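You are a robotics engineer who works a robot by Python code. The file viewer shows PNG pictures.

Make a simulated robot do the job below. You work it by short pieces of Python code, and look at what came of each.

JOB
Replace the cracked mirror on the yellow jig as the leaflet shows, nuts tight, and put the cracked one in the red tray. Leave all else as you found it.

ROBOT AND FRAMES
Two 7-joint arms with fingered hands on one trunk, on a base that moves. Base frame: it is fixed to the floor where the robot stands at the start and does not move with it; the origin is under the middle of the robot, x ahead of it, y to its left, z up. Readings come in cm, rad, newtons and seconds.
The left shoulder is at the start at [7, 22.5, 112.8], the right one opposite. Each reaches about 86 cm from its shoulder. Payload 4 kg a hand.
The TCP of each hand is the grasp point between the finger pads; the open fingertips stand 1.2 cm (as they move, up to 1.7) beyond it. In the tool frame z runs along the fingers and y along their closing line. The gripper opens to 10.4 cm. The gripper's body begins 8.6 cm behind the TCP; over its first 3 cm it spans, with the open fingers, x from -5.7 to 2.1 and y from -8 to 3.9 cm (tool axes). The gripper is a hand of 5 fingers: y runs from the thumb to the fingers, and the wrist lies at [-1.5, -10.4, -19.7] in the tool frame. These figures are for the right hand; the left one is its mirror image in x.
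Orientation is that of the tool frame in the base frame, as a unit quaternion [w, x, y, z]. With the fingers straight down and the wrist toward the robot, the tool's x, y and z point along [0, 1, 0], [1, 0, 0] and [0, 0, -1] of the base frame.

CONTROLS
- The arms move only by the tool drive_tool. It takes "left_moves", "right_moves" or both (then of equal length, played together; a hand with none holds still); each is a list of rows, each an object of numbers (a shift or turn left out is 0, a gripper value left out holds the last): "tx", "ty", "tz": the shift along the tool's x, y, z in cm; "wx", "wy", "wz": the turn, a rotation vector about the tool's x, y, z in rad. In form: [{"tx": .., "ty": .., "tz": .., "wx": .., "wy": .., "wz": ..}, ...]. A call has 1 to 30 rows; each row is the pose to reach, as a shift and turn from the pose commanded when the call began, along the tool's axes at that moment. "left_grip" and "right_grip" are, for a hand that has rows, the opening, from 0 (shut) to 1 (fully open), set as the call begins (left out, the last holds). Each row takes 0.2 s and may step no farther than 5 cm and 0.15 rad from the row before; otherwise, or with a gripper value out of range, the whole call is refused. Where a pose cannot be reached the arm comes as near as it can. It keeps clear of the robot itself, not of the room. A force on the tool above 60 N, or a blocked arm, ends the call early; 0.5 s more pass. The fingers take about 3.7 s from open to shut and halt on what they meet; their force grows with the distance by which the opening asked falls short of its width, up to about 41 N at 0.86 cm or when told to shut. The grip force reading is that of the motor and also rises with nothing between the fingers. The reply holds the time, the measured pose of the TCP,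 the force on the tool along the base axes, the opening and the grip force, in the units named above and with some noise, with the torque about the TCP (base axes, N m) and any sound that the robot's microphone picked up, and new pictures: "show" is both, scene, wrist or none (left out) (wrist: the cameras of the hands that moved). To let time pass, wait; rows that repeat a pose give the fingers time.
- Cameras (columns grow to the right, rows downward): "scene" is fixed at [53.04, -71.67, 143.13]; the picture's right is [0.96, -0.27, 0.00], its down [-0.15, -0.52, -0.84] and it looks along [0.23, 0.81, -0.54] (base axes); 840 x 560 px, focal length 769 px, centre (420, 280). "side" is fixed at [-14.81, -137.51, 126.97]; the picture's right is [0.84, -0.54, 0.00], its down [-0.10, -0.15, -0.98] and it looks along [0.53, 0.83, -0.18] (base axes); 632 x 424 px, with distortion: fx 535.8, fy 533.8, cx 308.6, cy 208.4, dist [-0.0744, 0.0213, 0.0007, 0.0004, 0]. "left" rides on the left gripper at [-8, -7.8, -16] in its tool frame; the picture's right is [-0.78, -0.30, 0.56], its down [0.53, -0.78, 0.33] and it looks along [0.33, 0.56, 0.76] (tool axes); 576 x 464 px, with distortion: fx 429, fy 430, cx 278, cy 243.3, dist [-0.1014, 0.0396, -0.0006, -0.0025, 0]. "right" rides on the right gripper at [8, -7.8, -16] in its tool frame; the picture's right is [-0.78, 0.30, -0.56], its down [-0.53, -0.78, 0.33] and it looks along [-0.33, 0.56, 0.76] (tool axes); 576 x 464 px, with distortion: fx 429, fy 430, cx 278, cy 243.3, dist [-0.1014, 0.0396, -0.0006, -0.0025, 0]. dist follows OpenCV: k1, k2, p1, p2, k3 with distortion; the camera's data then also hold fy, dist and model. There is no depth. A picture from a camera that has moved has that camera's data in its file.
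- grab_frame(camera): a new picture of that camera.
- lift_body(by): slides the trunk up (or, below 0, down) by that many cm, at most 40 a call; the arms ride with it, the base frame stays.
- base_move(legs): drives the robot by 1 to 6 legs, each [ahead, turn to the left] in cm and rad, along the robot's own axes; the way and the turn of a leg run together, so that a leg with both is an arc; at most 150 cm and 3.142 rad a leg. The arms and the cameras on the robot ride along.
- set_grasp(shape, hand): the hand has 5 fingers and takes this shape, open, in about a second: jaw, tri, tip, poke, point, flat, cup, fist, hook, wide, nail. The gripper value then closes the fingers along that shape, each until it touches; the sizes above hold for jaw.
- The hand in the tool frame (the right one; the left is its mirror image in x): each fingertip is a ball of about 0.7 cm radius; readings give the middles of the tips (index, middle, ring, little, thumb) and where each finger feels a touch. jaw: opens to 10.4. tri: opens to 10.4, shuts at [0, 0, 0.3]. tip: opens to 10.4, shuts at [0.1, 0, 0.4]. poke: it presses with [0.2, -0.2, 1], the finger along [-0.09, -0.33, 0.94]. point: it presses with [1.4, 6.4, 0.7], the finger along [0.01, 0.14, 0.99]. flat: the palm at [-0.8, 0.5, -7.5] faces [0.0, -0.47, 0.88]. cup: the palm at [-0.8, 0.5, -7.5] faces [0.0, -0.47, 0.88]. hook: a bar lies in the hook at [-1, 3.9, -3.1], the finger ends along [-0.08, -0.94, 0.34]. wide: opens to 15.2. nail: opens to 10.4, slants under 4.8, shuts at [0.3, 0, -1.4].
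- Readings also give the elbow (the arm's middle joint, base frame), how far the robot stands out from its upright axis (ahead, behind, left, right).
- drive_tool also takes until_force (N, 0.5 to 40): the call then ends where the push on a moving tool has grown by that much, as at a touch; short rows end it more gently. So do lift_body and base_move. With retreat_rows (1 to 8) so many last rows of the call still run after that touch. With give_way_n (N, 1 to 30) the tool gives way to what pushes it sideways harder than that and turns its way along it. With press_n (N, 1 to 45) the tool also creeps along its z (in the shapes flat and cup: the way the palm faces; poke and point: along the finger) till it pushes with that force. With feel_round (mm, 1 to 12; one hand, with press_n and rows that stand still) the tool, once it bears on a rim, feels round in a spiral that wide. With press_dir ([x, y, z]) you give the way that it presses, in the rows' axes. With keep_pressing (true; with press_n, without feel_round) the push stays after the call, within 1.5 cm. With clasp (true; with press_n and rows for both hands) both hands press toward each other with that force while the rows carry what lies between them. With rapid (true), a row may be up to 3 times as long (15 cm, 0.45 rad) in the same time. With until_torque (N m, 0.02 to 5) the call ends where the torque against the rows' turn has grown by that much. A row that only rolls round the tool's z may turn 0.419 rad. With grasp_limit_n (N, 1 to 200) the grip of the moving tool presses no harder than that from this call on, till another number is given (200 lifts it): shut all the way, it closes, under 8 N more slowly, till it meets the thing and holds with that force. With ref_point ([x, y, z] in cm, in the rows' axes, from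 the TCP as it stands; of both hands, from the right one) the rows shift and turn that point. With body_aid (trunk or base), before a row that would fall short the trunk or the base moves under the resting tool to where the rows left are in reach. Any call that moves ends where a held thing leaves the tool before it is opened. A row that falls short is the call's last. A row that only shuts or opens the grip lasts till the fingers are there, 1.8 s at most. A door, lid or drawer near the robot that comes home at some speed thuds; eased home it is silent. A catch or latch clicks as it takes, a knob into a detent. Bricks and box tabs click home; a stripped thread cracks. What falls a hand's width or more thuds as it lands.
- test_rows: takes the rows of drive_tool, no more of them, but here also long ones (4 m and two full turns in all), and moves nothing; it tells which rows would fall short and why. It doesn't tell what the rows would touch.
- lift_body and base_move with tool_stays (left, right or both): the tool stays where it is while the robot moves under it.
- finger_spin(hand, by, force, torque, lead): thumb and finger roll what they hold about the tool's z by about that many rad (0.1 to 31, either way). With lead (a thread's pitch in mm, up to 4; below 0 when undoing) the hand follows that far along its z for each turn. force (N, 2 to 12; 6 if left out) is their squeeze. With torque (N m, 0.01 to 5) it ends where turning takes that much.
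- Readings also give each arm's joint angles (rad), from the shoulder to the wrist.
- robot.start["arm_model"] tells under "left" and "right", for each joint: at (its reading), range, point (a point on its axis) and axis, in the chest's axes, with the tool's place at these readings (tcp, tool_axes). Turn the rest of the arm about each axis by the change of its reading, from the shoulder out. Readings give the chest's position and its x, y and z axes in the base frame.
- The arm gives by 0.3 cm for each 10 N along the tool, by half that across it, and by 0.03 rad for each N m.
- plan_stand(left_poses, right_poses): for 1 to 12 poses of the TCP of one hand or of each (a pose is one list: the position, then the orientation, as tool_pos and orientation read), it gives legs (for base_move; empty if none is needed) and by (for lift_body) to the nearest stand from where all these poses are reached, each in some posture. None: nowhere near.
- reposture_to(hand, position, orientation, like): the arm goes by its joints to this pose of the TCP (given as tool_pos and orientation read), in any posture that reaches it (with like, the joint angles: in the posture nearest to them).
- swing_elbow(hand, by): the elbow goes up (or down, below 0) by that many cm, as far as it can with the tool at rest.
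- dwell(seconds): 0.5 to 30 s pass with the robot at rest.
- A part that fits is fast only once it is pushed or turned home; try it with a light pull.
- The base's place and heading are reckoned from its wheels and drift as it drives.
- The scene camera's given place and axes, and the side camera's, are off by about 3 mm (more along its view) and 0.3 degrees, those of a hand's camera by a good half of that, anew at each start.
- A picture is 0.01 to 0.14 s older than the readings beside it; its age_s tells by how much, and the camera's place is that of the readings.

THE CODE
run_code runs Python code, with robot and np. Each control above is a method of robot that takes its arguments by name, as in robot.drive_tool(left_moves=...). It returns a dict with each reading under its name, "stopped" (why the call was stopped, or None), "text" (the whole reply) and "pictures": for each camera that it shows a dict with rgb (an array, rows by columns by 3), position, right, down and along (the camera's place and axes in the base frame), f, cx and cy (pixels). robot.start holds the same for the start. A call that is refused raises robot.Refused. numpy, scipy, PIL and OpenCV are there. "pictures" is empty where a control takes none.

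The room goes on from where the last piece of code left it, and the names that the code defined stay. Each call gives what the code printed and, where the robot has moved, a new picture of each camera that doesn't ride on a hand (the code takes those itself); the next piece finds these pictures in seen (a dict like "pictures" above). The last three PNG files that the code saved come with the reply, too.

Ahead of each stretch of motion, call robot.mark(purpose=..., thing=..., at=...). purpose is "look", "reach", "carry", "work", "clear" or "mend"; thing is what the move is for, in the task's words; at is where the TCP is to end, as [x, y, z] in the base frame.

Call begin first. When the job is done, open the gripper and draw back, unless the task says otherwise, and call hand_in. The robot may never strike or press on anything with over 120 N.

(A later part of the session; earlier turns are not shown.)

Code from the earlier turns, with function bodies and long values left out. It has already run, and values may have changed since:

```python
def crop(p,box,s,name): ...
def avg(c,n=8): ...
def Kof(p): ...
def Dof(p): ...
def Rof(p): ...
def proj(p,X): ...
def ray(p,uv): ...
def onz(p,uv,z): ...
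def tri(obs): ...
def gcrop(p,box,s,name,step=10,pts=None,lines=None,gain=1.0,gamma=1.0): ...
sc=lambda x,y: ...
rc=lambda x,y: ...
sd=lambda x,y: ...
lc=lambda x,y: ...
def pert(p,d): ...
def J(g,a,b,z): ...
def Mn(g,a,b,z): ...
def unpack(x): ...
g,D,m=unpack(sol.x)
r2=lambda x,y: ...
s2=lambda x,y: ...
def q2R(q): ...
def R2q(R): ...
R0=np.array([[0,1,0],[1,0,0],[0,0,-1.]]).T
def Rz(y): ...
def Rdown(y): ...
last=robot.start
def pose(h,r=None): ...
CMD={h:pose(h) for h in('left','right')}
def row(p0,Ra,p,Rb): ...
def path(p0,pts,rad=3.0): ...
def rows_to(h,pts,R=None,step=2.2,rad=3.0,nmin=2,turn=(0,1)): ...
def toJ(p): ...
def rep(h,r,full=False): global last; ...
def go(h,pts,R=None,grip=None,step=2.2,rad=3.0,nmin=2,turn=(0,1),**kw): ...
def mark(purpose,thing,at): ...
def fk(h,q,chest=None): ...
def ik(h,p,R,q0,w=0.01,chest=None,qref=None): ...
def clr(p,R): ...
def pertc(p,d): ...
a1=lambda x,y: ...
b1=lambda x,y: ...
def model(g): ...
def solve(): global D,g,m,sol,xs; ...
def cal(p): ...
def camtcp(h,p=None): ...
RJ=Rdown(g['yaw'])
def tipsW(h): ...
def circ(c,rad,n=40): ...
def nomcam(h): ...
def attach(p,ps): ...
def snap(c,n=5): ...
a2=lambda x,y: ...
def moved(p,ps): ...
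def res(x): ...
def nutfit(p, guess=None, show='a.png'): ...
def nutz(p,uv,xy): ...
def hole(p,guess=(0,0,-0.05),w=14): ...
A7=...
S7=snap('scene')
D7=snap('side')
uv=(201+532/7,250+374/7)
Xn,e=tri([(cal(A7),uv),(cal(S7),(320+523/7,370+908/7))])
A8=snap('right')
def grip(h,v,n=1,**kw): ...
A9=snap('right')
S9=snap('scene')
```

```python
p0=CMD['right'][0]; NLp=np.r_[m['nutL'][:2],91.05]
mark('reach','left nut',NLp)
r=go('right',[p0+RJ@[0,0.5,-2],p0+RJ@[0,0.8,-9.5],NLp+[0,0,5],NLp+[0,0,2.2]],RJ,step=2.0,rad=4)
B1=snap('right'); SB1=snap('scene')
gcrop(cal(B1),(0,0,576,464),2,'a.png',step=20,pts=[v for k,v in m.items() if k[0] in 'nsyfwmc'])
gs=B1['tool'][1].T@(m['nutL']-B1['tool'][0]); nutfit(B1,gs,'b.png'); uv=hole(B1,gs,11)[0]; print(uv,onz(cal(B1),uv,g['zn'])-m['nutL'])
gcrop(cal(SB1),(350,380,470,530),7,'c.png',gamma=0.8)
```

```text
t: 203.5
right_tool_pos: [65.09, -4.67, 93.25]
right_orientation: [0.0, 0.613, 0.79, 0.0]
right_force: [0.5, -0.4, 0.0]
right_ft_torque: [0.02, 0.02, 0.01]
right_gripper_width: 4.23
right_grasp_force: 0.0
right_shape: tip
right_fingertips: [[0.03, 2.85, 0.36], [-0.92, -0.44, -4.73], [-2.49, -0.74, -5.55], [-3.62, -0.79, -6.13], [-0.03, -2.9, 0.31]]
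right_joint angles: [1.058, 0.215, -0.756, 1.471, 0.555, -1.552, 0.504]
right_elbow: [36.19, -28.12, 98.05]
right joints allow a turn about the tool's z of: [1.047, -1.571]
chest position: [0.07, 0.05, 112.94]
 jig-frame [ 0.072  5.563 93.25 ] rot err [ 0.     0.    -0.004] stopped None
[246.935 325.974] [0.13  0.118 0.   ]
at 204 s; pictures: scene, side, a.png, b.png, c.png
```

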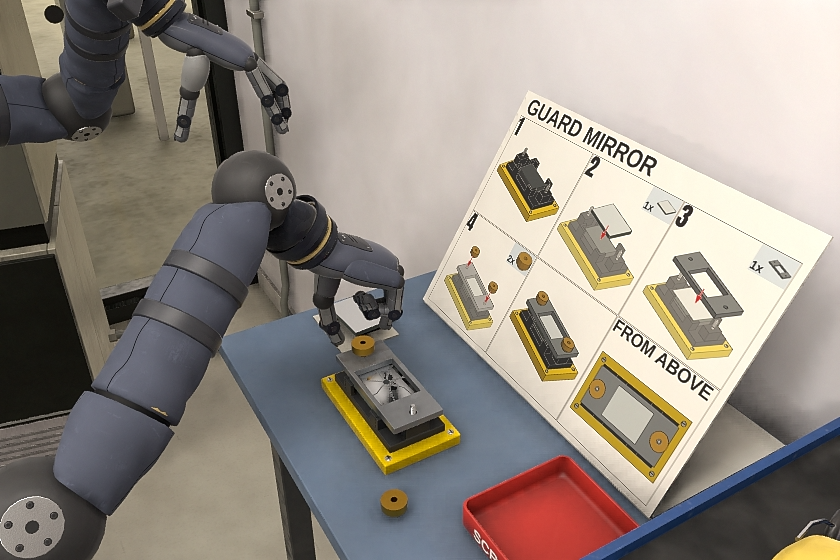

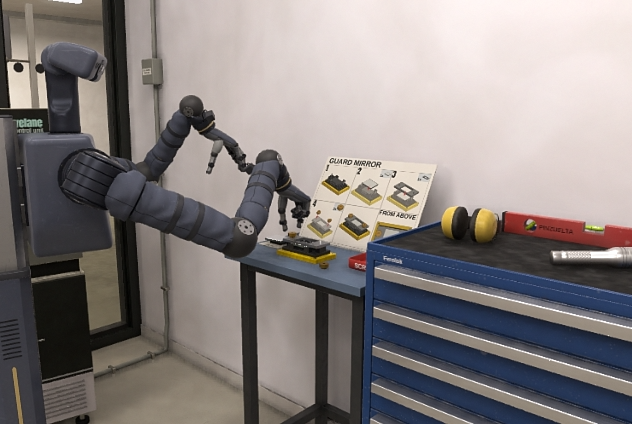

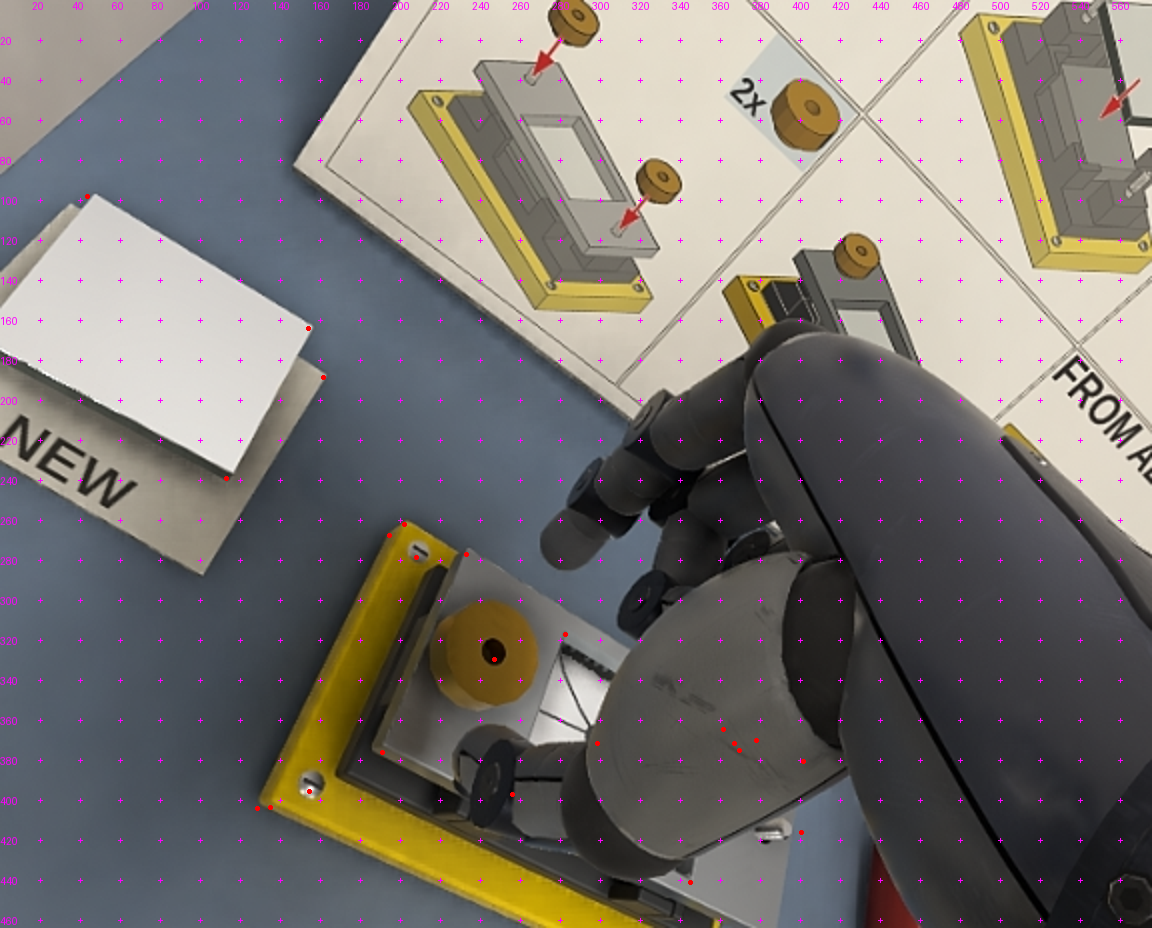

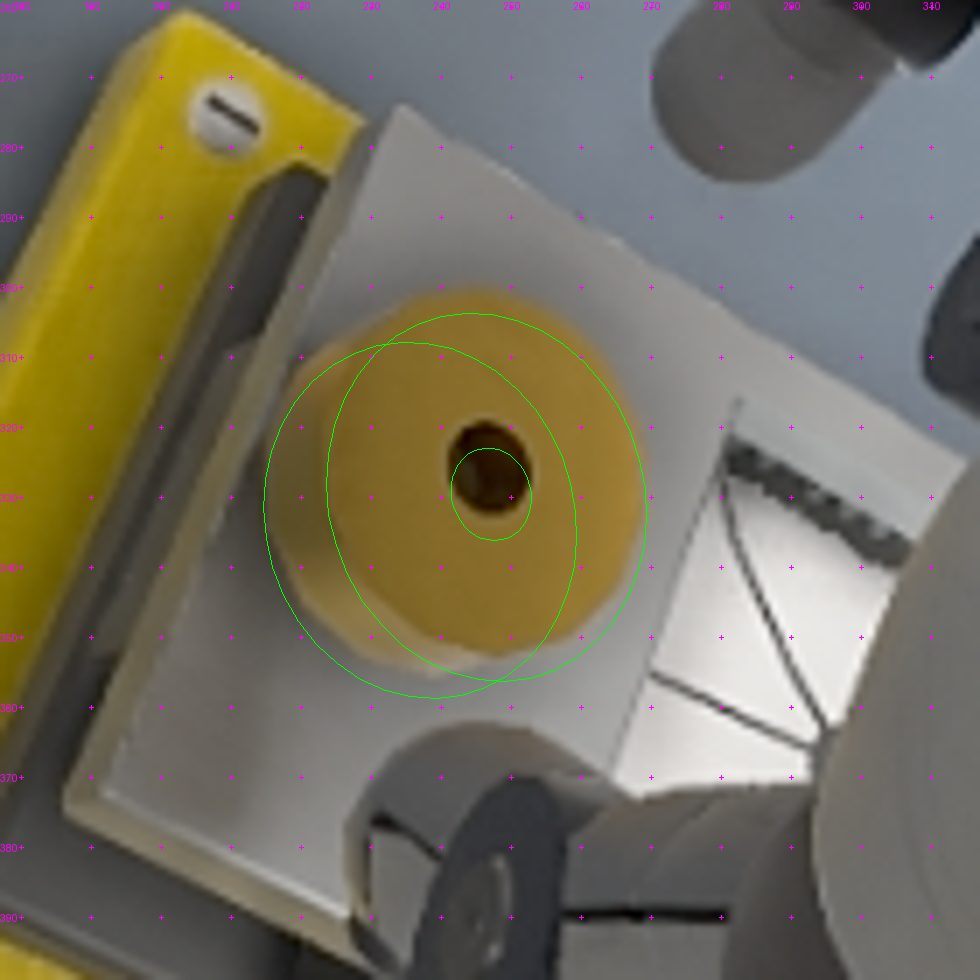

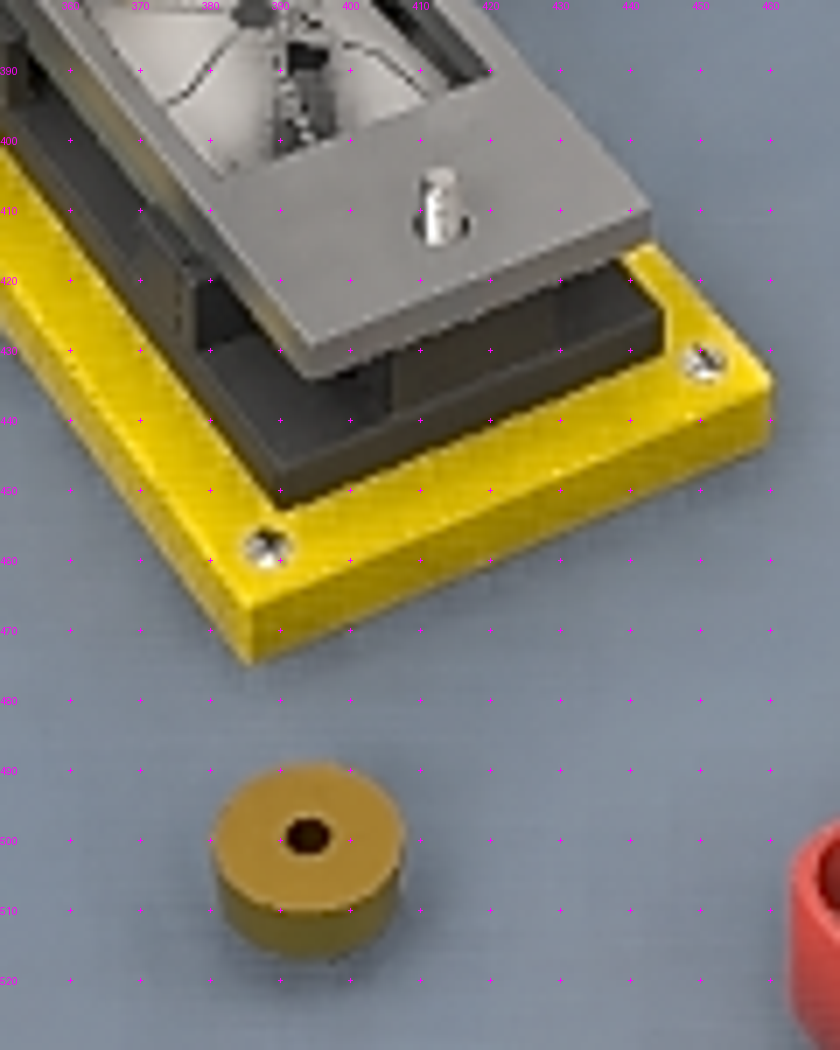

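```python
nl=onz(cal(B1),uv,g['zn']); tgt=CMD['right'][0]+(np.r_[nl[:2],91.05]-pose('right')[0]); print(tgt)
r=go('right',[tgt],RJ,grip=0.35,step=0.7,until_force=4); NL0=CMD['right'][0].copy()
B2=snap('right'); uv=hole(B2,(0,0,-0.2),11)[0]; nl=onz(cal(B2),uv,g['zn']); d=B2['tool'][1].T@(nl-B2['tool'][0]); print(uv,nl,d)
if np.abs(d[:2]).max()<0.15 and not r['stopped']:
    mark('work','left nut',NL0+[0,0,0.9])
    r=robot.finger_spin(hand='right',by=-31,force=8,lead=-1.0); rep('right',r)
    B3=snap('right'); nutfit(B3); print(hole(B3,w=11),nutz(B3,hole(B3,w=11)[0],nl))
```

```text
[65.071 -4.552 91.05 ]
t: 204.9
right_tool_pos: [65.2, -4.6, 91.04]
right_orientation: [0.001, 0.613, 0.79, 0.0]
right_force: [-0.4, 0.6, -0.8]
right_ft_torque: [0.03, 0.01, 0.0]
right_gripper_width: 3.64
right_grasp_force: 0.1
right_shape: tip
right_fingertips: [[-0.03, 2.49, 0.41], [-0.92, -0.44, -4.73], [-2.52, -0.7, -5.54], [-3.62, -0.79, -6.13], [-0.05, -2.72, 0.3]]
right_joint angles: [1.023, 0.216, -0.768, 1.461, 0.534, -1.51, 0.504]
right_elbow: [35.52, -28.21, 97.25]
right joints allow a turn about the tool's z of: [1.222, -1.571]
chest position: [0.08, 0.04, 112.94]
 jig-frame [ 0.196  5.603 91.04 ] rot err [-0.001 -0.002 -0.004] stopped None
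[271.515 321.036] [65.095 -4.579 91.264] [ 0.046 -0.096 -0.224]
t: 276.0
right_tool_pos: [65.26, -4.71, 91.26]
right_orientation: [0.007, 0.48, 0.877, 0.004]
right_force: [0.5, 0.7, 0.3]
right_mean force: [-0.22, 0.14, -0.11]
right_ft_torque: [0.0, -0.02, -0.03]
right_gripper_width: 3.27
right_grasp_force: 0.0
right_shape: tip
right_fingertips: [[-0.06, 2.26, 0.39], [-0.95, -0.35, -4.84], [-2.48, -0.61, -5.57], [-3.63, -0.77, -6.3], [0.03, -2.4, 0.27]]
right_joint angles: [0.991, 0.218, -0.661, 1.426, 0.688, -1.445, 0.117]
right_elbow: [35.0, -28.71, 96.23]
chest position: [0.07, 0.05, 112.94]
fingers rolled: -8.709
strokes: 8
 jig-frame [ 0.227  5.481 91.26 ] rot err [-0.002 -0.016  0.314] stopped None
(array([270.071, 318.527]), np.int32(136)) (np.float64(91.5608236284814), array([-0.027, -0.074]))
at 276 s; pictures: scene, side, a.png
```

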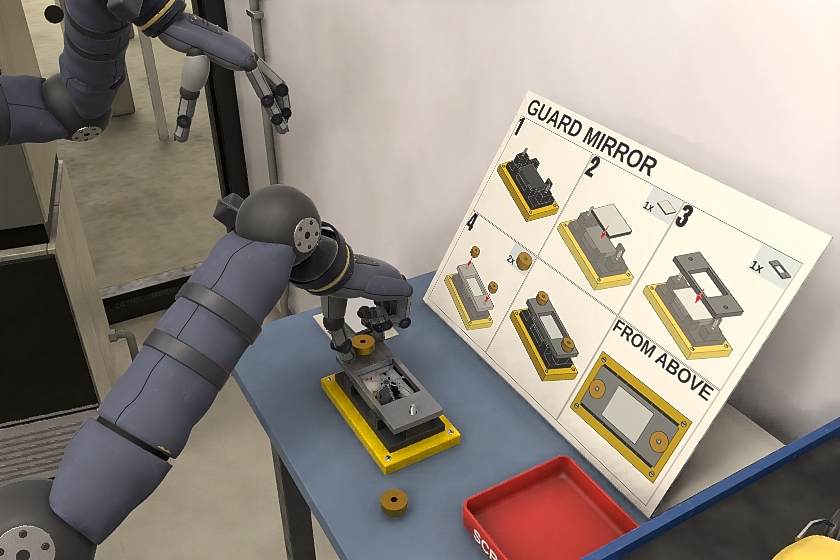

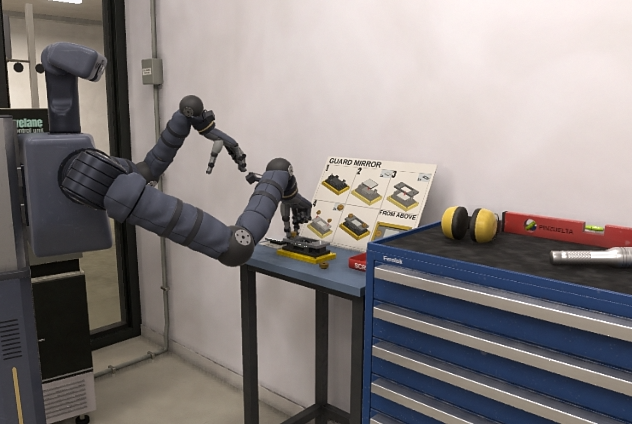

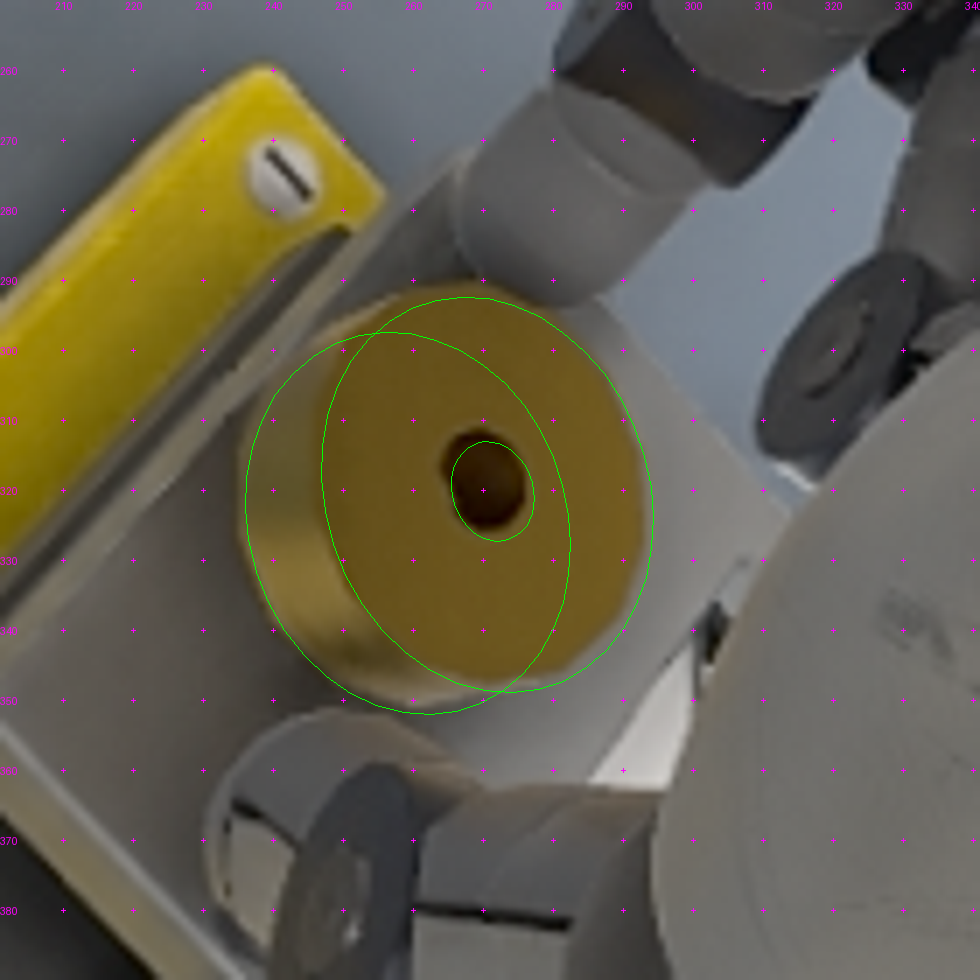

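```python
r=robot.swing_elbow(hand='right',by=13); rep('right',r)
r=robot.finger_spin(hand='right',by=-31,force=8,lead=-1.0); rep('right',r)
B3=snap('right'); nutfit(B3); print(hole(B3,w=11),nutz(B3,hole(B3,w=11)[0],nl))
```

```text
t: 277.6
right_tool_pos: [65.28, -4.69, 91.26]
right_orientation: [0.007, 0.481, 0.877, 0.004]
right_force: [0.0, 0.2, -0.2]
right_ft_torque: [0.03, 0.0, -0.01]
right_gripper_width: 3.27
right_grasp_force: 0.1
right_shape: tip
right_fingertips: [[-0.06, 2.26, 0.39], [-0.89, -0.41, -4.7], [-2.48, -0.61, -5.57], [-3.7, -0.75, -6.21], [0.03, -2.4, 0.27]]
right_joint angles: [1.435, 0.464, -1.426, 1.424, 1.164, -1.03, 0.442]
right_elbow: [36.94, -35.73, 108.91]
chest position: [0.06, 0.05, 112.97]
 jig-frame [ 0.251  5.496 91.26 ] rot err [-0.002 -0.016  0.313] stopped None
t: 342.6
right_tool_pos: [64.96, -4.6, 91.37]
right_orientation: [0.007, -0.026, 1.0, 0.006]
right_force: [-1.2, -0.1, -0.5]
right_mean force: [0.27, -0.29, -0.53]
right_ft_torque: [-0.01, 0.02, 0.0]
right_gripper_width: 2.78
right_grasp_force: 0.0
right_shape: tip
right_fingertips: [[0.04, 2.31, 0.5], [-0.88, -0.44, -4.9], [-2.48, -0.61, -5.57], [-3.61, -0.79, -6.18], [-0.06, -2.27, 0.34]]
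right_joint angles: [1.307, 0.201, -0.937, 0.822, 1.567, -1.489, -1.115]
right_elbow: [38.94, -27.8, 105.51]
chest position: [0.07, 0.05, 112.97]
fingers rolled: -10.472
strokes: 7
 jig-frame [-0.036  5.663 91.37 ] rot err [ 0.001 -0.02   1.368] stopped None
(array([270.736, 322.309]), np.int32(136)) (np.float64(91.21659299445126), array([0.038, 0.111]))
at 343 s; pictures: scene, side, a.png
```

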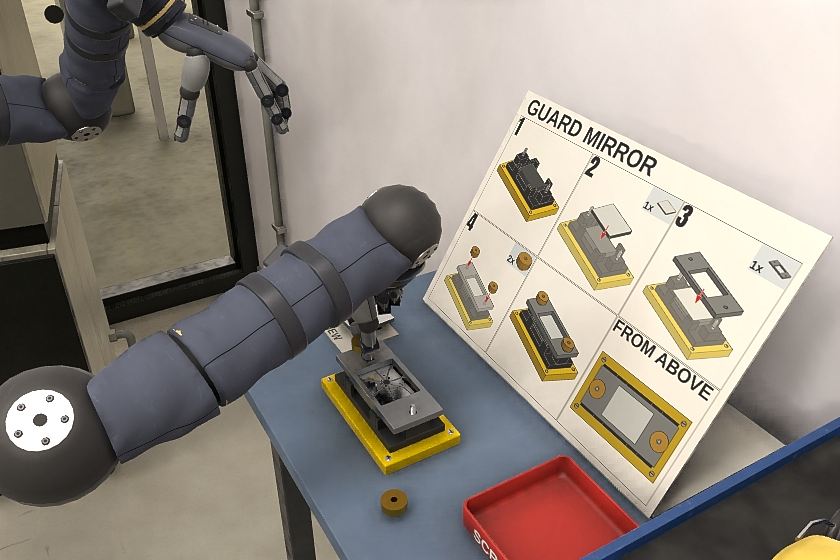

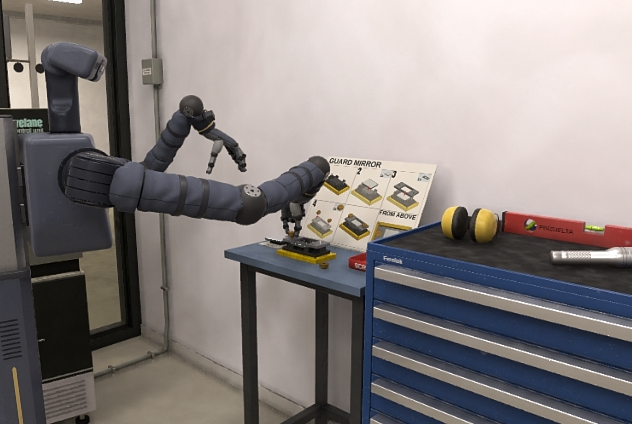

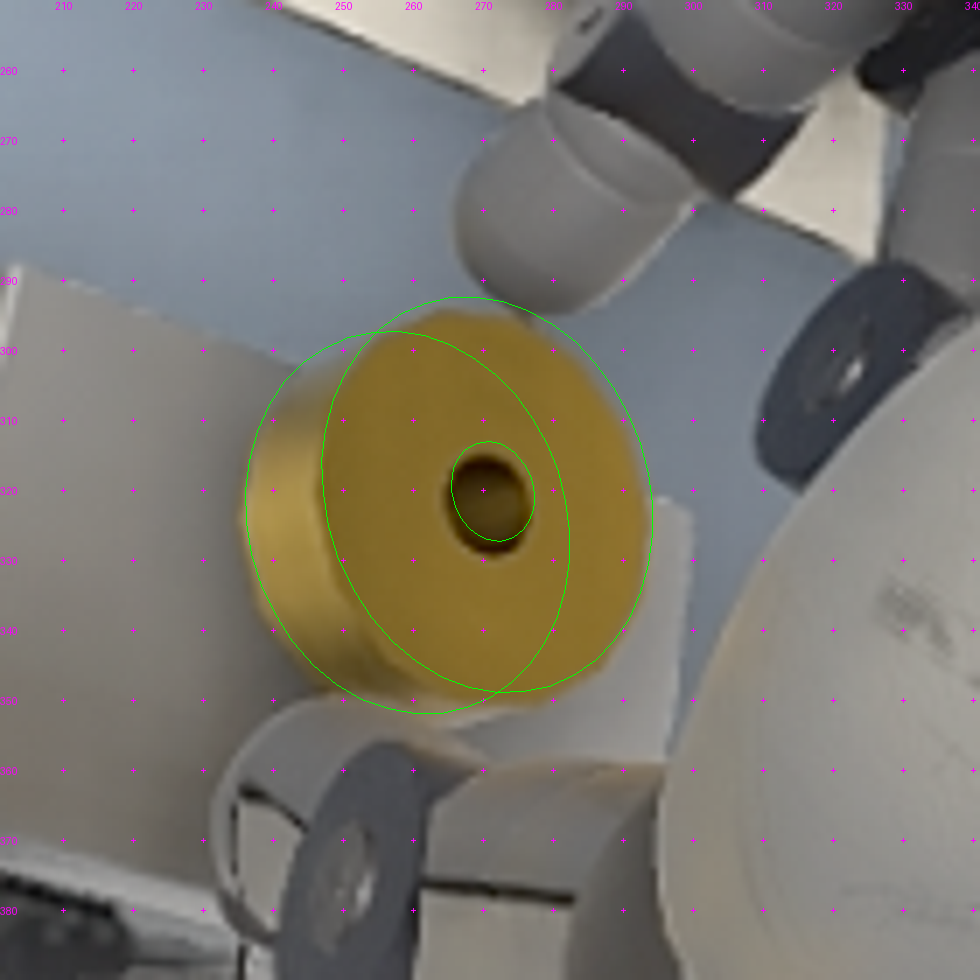

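```python
r=robot.finger_spin(hand='right',by=-31,force=8,lead=-1.0); rep('right',r)
B4=snap('right'); nutfit(B4); print(hole(B4,w=11),nutz(B4,hole(B4,w=11)[0],nl))
```

```text
t: 383.2
right_tool_pos: [65.16, -4.65, 91.95]
right_orientation: [0.006, -0.024, 1.0, 0.01]
right_force: [0.0, -0.2, 0.1]
right_ft_torque: [0.01, 0.03, -0.02]
right_gripper_width: 1.77
right_grasp_force: 8.6
right_shape: tip
right_fingertips: [[0.0, 1.66, 0.4], [-0.75, -0.19, -5.95], [-2.54, -0.37, -6.52], [-3.72, -0.51, -7.1], [0.01, -1.72, 0.29]]
right_touch: [[0.02, 1.2, 0.44], -, -, -, [-0.03, -1.27, 0.26]]
right_joint angles: [1.288, 0.175, -0.836, 0.812, 1.484, -1.532, -1.117]
right_elbow: [38.8, -26.73, 104.76]
chest position: [0.08, 0.05, 112.97]
fingers rolled: -6.283
strokes: 5
stopped: it has come off its thread and is still held
 jig-frame [ 0.145  5.565 91.95 ] rot err [ 0.009 -0.024  1.364] stopped it has come off its thread and is still held
(array([271.421, 319.113]), np.int32(128)) (np.float64(92.05803245776823), array([-0.405, -1.089]))
at 383 s; pictures: scene, side, a.png
```

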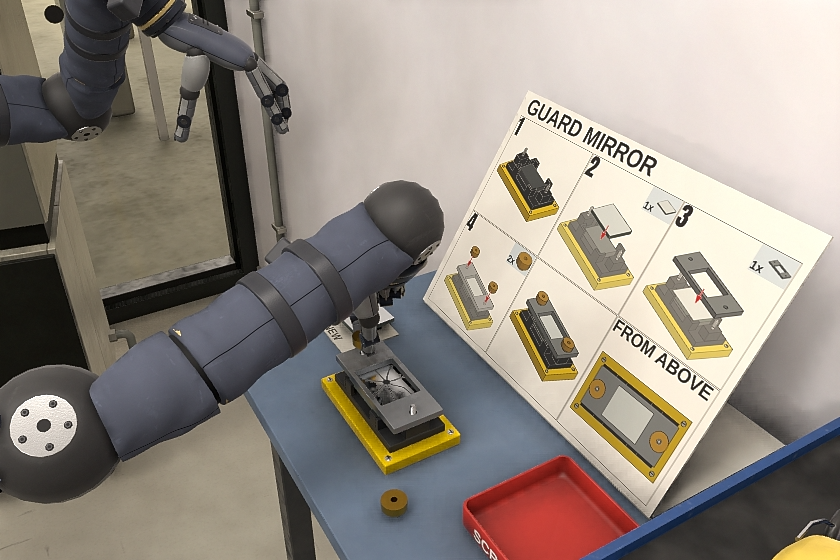

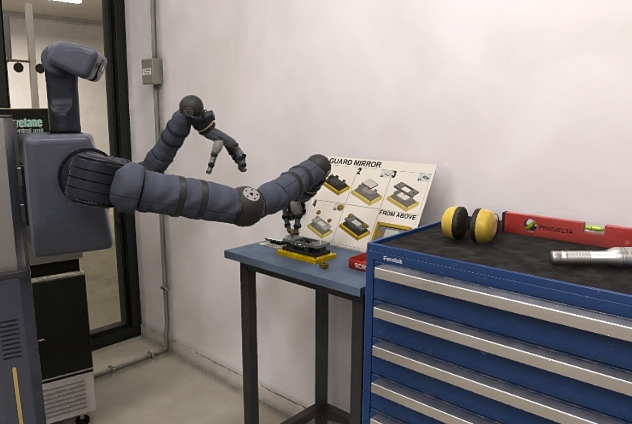

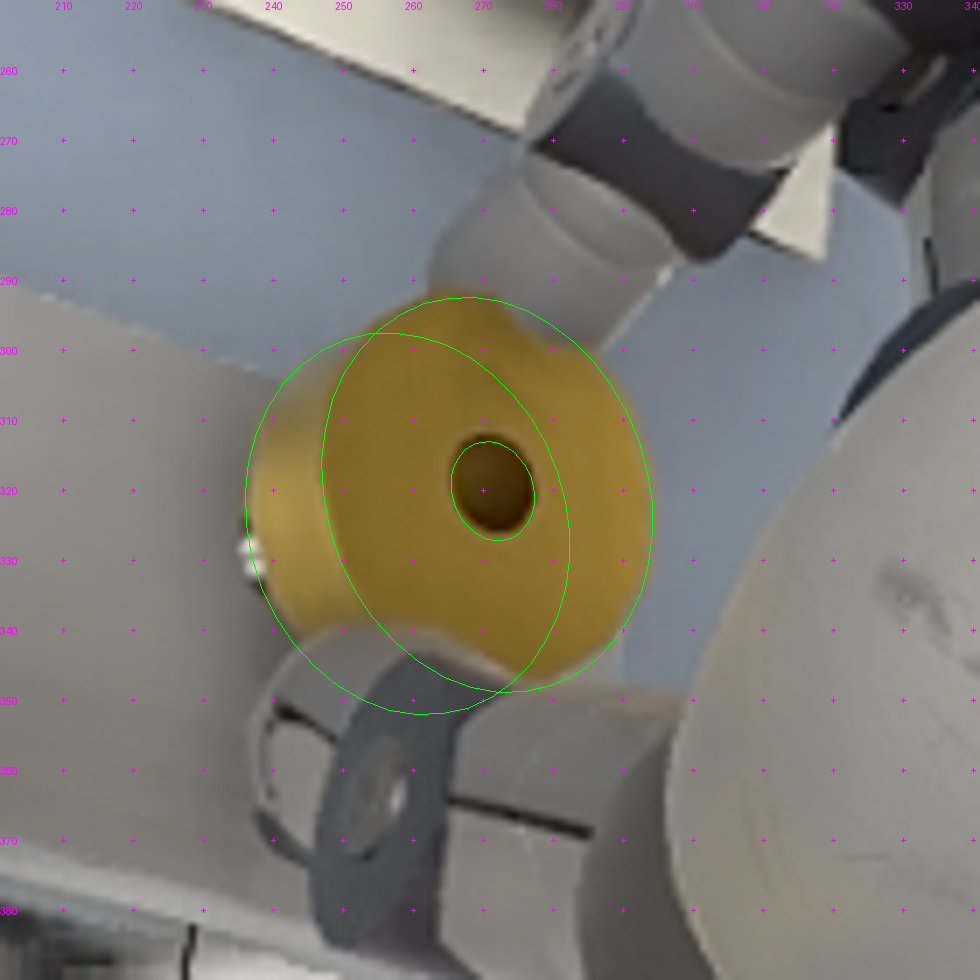

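```python
CMD['right']=pose('right'); p0=CMD['right'][0]
PL=J(g,-6.8,-17.5,86.25)
mark('carry','left nut',PL)
r=go('right',[p0+[0,0,3.5],J(g,-6.8,-15,95),PL+[0,0,4],PL+[0,0,0.6]],RJ,step=1.7,rad=4,turn=(0.06,0.85),grasp_limit_n=8)
if not r['stopped']:
    r=go('right',[PL-[0,0,0.5]],step=0.18,until_force=1.8)
B5=snap('right'); nutfit(B5); print(hole(B5,w=11))
SB5=snap('scene'); gcrop(cal(SB5),(320,320,480,480),7,'b.png',pts=[np.r_[m[k][:2],z] for k in('nutR','nutL') for z in(g['zf'],90.75)],gamma=0.8)
```

```text
t: 388.0
right_tool_pos: [64.2, -28.71, 87.06]
right_orientation: [-0.001, 0.61, 0.793, -0.001]
right_force: [0.0, 0.1, -0.6]
right_ft_torque: [-0.04, 0.01, 0.02]
right_gripper_width: 1.81
right_grasp_force: 7.7
right_shape: tip
right_fingertips: [[0.0, 1.66, 0.4], [-0.75, -0.19, -5.95], [-2.54, -0.37, -6.52], [-3.72, -0.51, -7.1], [-0.02, -1.76, 0.35]]
right_touch: [[0.0, 1.18, 0.43], -, -, -, [-0.07, -1.26, 0.33]]
right_joint angles: [0.911, 0.791, -0.735, 1.527, 0.951, -1.218, 0.223]
right_elbow: [26.83, -45.0, 99.31]
right joints allow a turn about the tool's z of: [2.618, -1.571]
chest position: [0.07, 0.03, 112.93]
 jig-frame [ -6.849 -17.476  87.06 ] rot err [-0.     0.003  0.005] stopped None
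t: 389.8
right_tool_pos: [64.33, -28.5, 86.38]
right_orientation: [-0.001, 0.61, 0.793, -0.001]
right_force: [0.6, 0.4, 1.6]
right_ft_torque: [-0.05, -0.01, 0.01]
right_gripper_width: 1.8
right_grasp_force: 8.0
right_shape: tip
right_fingertips: [[0.0, 1.66, 0.4], [-0.75, -0.19, -5.95], [-2.54, -0.37, -6.52], [-3.72, -0.51, -7.1], [-0.02, -1.76, 0.35]]
right_touch: [[0.04, 1.17, 0.29], -, -, -, [-0.01, -1.22, 0.24]]
right_joint angles: [0.897, 0.789, -0.737, 1.525, 0.944, -1.204, 0.223]
right_elbow: [26.69, -44.9, 98.94]
right joints allow a turn about the tool's z of: [2.618, -1.571]
chest position: [0.06, 0.04, 112.93]
stopped in row 6 (right hand): the force on the tool changed by as much as was asked; the commanded pose now lies on the row's line, as far along as the tool got
 jig-frame [ -6.671 -17.306  86.38 ] rot err [-0.     0.003  0.005] stopped stopped in row 6 (right hand): the force on the tool changed by as much as was asked; the commanded pose now lies on the row's line, as far along as the tool got
(array([271.128, 318.04 ]), np.int32(136))
at 390 s; pictures: scene, side, a.png, b.png
```

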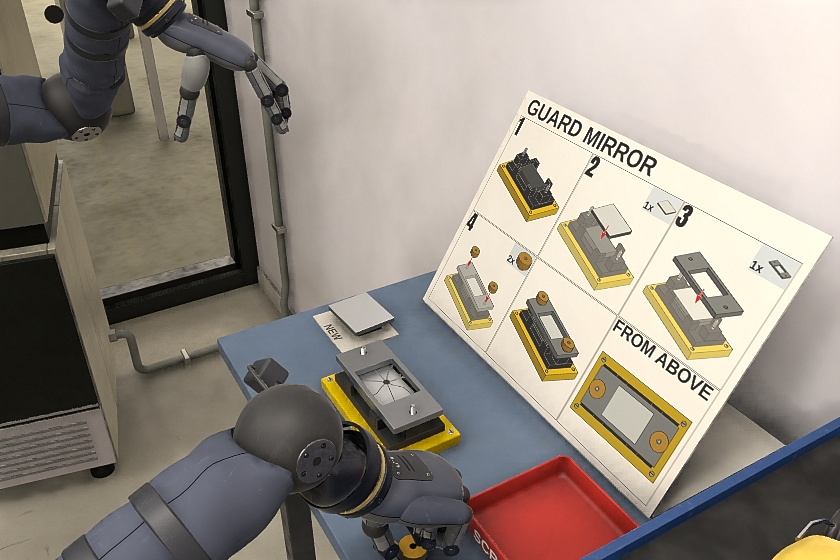

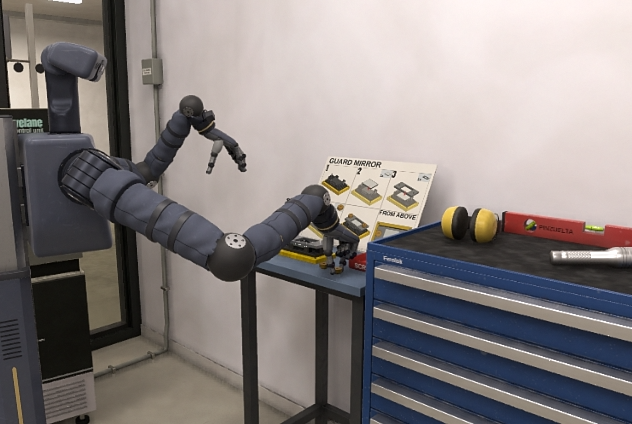

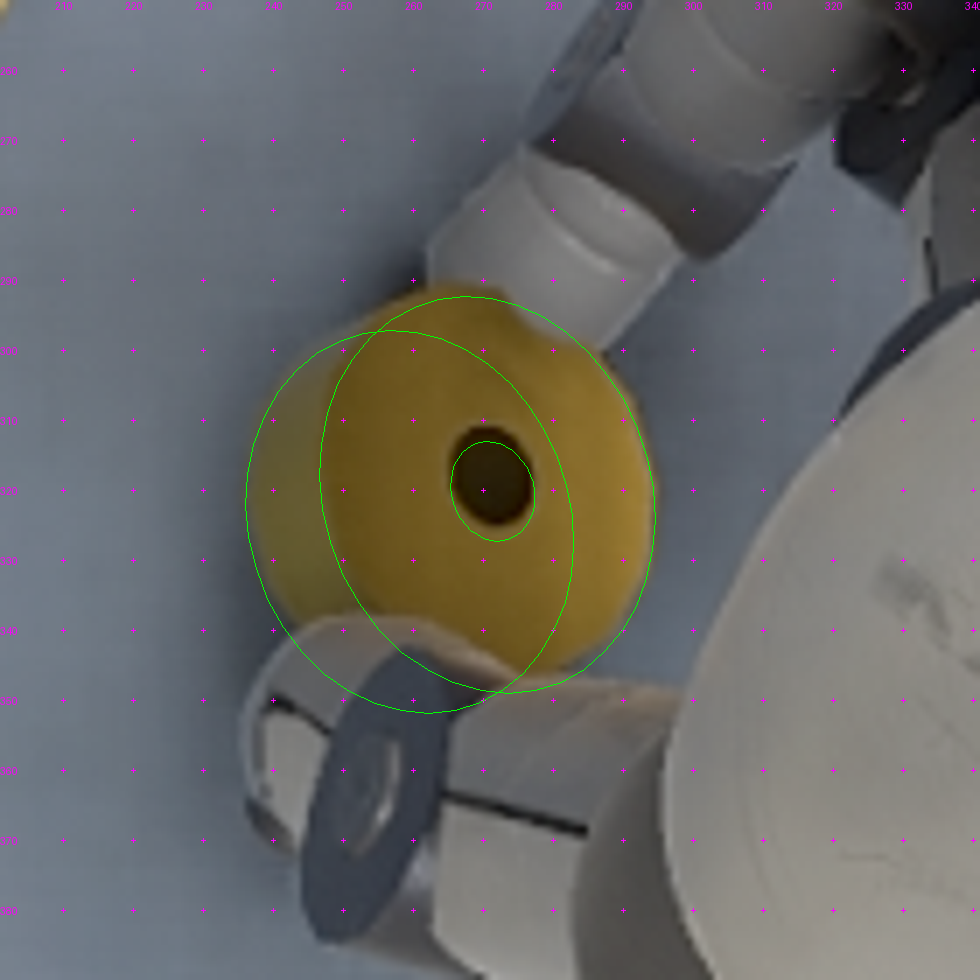

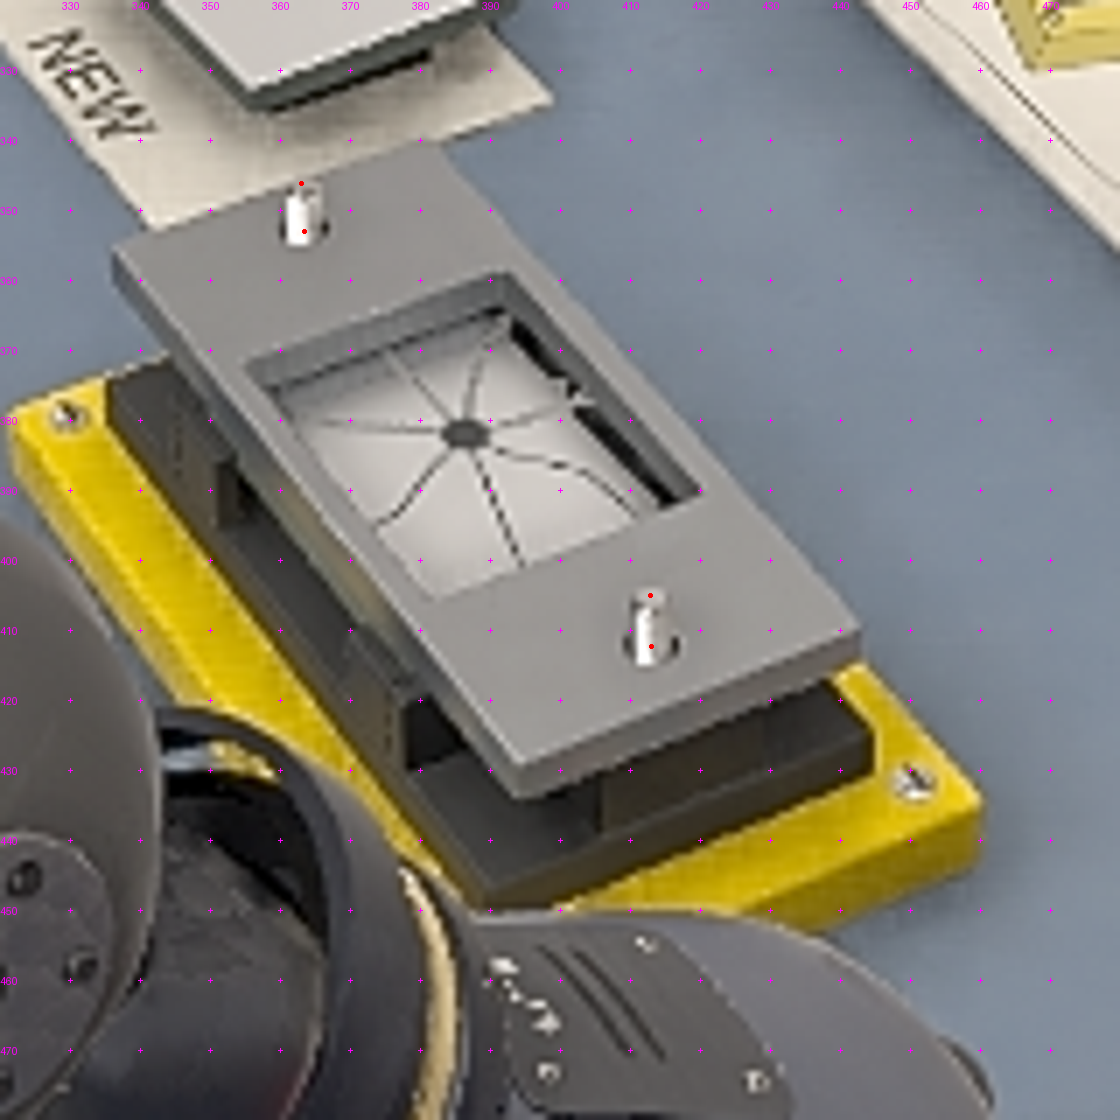

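```python
WR=J(g,-8,-21,96)
mark('clear','left nut',WR)
r=grip('right',0.37)
B6=snap('right'); NUTL_T=(pose('right'),hole(B6,w=11)[0]); print(NUTL_T)
p0=CMD['right'][0]
r=go('right',[p0+[0,0,4],WR],RJ,step=1.6)
mark('reach','frame',J(g,0,0,89.9))
r=robot.set_grasp(shape='tri',hand='left'); rep('left',r)
CMD['left']=(pose('left',robot.start)[0],R0)
pts=[J(g,-1,2,100),J(g,0,0,93.5)]
t=robot.test_rows(left_moves=rows_to('left',pts,RJ,rad=6)[0])['text']; print(t)
if 'every row' in t:
    r=go('left',pts,RJ,grip=0.68,rad=6)
    C1=snap('left'); SC1=snap('scene')
    def tipsW(h,idx=(0,1,4)):
        p,R=pose(h); return [p+R@np.array(last[h+'_fingertips'][i]) for i in idx]
    gcrop(cal(C1),(0,0,576,464),2,'a.png',step=20,pts=[v for k,v in m.items() if k[0] in 'syfwmc']+tipsW('left'))
    gcrop(cal(SC1),(310,290,470,450),7,'b.png',pts=tipsW('left'),gamma=0.8)
```

```text
t: 391.3
right_tool_pos: [64.32, -28.52, 86.34]
right_orientation: [-0.001, 0.61, 0.793, -0.001]
right_force: [-0.1, -1.3, 0.8]
right_mean force: [0.24, 0.0, 0.35]
right_ft_torque: [0.02, 0.0, 0.01]
right_gripper_width: 3.75
right_grasp_force: 0.0
right_shape: tip
right_fingertips: [[-0.01, 2.64, 0.39], [-0.83, -0.44, -4.84], [-2.51, -0.72, -5.66], [-3.66, -0.81, -6.29], [0.0, -2.82, 0.27]]
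right_joint angles: [0.897, 0.789, -0.737, 1.525, 0.944, -1.204, 0.222]
right_elbow: [26.69, -44.9, 98.94]
right joints allow a turn about the tool's z of: [2.618, -1.571]
chest position: [0.07, 0.03, 112.93]
 jig-frame [ -6.685 -17.323  86.34 ] rot err [-0.     0.003  0.005] stopped None
((array([ 64.32, -28.52,  86.34]), array([[-0.257,  0.967, -0.003],
       [ 0.967,  0.257, -0.   ],
       [ 0.   , -0.003, -1.   ]])), array([271.04 , 318.661]))
t: 393.1
right_tool_pos: [63.88, -32.53, 96.07]
right_orientation: [-0.001, 0.61, 0.793, -0.001]
right_force: [0.2, 0.3, 0.7]
right_ft_torque: [-0.01, 0.02, 0.0]
right_gripper_width: 3.75
right_grasp_force: 0.0
right_shape: tip
right_fingertips: [[-0.01, 2.64, 0.39], [-0.83, -0.44, -4.84], [-2.52, -0.7, -5.43], [-3.55, -0.73, -6.23], [0.0, -2.82, 0.27]]
right_joint angles: [1.052, 0.846, -0.663, 1.513, 1.068, -1.384, 0.143]
right_elbow: [27.63, -46.26, 102.66]
right joints allow a turn about the tool's z of: [2.618, -1.396]
chest position: [0.06, 0.02, 112.93]
 jig-frame [ -8.122 -21.092  96.07 ] rot err [-0.     0.003  0.005] stopped None
t: 394.0
left_tool_pos: [54.63, 18.45, 108.49]
left_orientation: [-0.001, 0.707, 0.707, 0.001]
left_force: [0.1, -0.5, -0.2]
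left_ft_torque: [0.0, 0.03, 0.0]
left_gripper_width: 10.2
left_grasp_force: 0.1
left_shape: tri
left_fingertips: [[-0.96, 5.8, 0.29], [0.89, 5.94, 0.43], [2.6, -0.64, -5.03], [3.73, -0.95, -5.49], [0.02, -5.95, 0.26]]
left_joint angles: [1.269, 0.569, -0.635, 1.906, 0.88, -2.009, 0.799]
left_elbow: [34.63, 39.21, 105.75]
chest position: [0.07, 0.03, 112.93]
 jig-frame [ -4.222  30.573 108.49 ] rot err [ 0.003  0.    -0.255] stopped None
every row is in reach
left fingertips at the last pose, as now bent (base frame): [[72.3, -9.6, 93.2], [72.0, -7.8, 93.1], [65.2, -7.9, 98.6], [64.7, -6.8, 99.1], [60.8, -11.7, 93.3]]
t: 397.8
left_tool_pos: [66.41, -10.27, 93.05]
left_orientation: [0.0, 0.612, 0.791, 0.002]
left_force: [0.5, 0.5, 0.2]
left_ft_torque: [-0.05, -0.02, -0.02]
left_gripper_width: 6.99
left_grasp_force: 0.0
left_shape: tri
left_fingertips: [[-0.92, 4.2, 0.44], [0.9, 4.21, 0.47], [2.48, -0.61, -5.59], [3.64, -0.81, -6.24], [-0.03, -4.33, 0.29]]
left_joint angles: [1.546, -0.178, -1.525, 0.887, 0.89, -1.438, 1.353]
left_elbow: [39.18, 14.96, 112.28]
left joints allow a turn about the tool's z of: [1.745, -0.349]
chest position: [-0.04, 0.09, 113.0]
 jig-frame [-0.062 -0.189 93.05 ] rot err [ 0.003 -0.002 -0.001] stopped None
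at 398 s; pictures: scene, side, a.png, b.png
```

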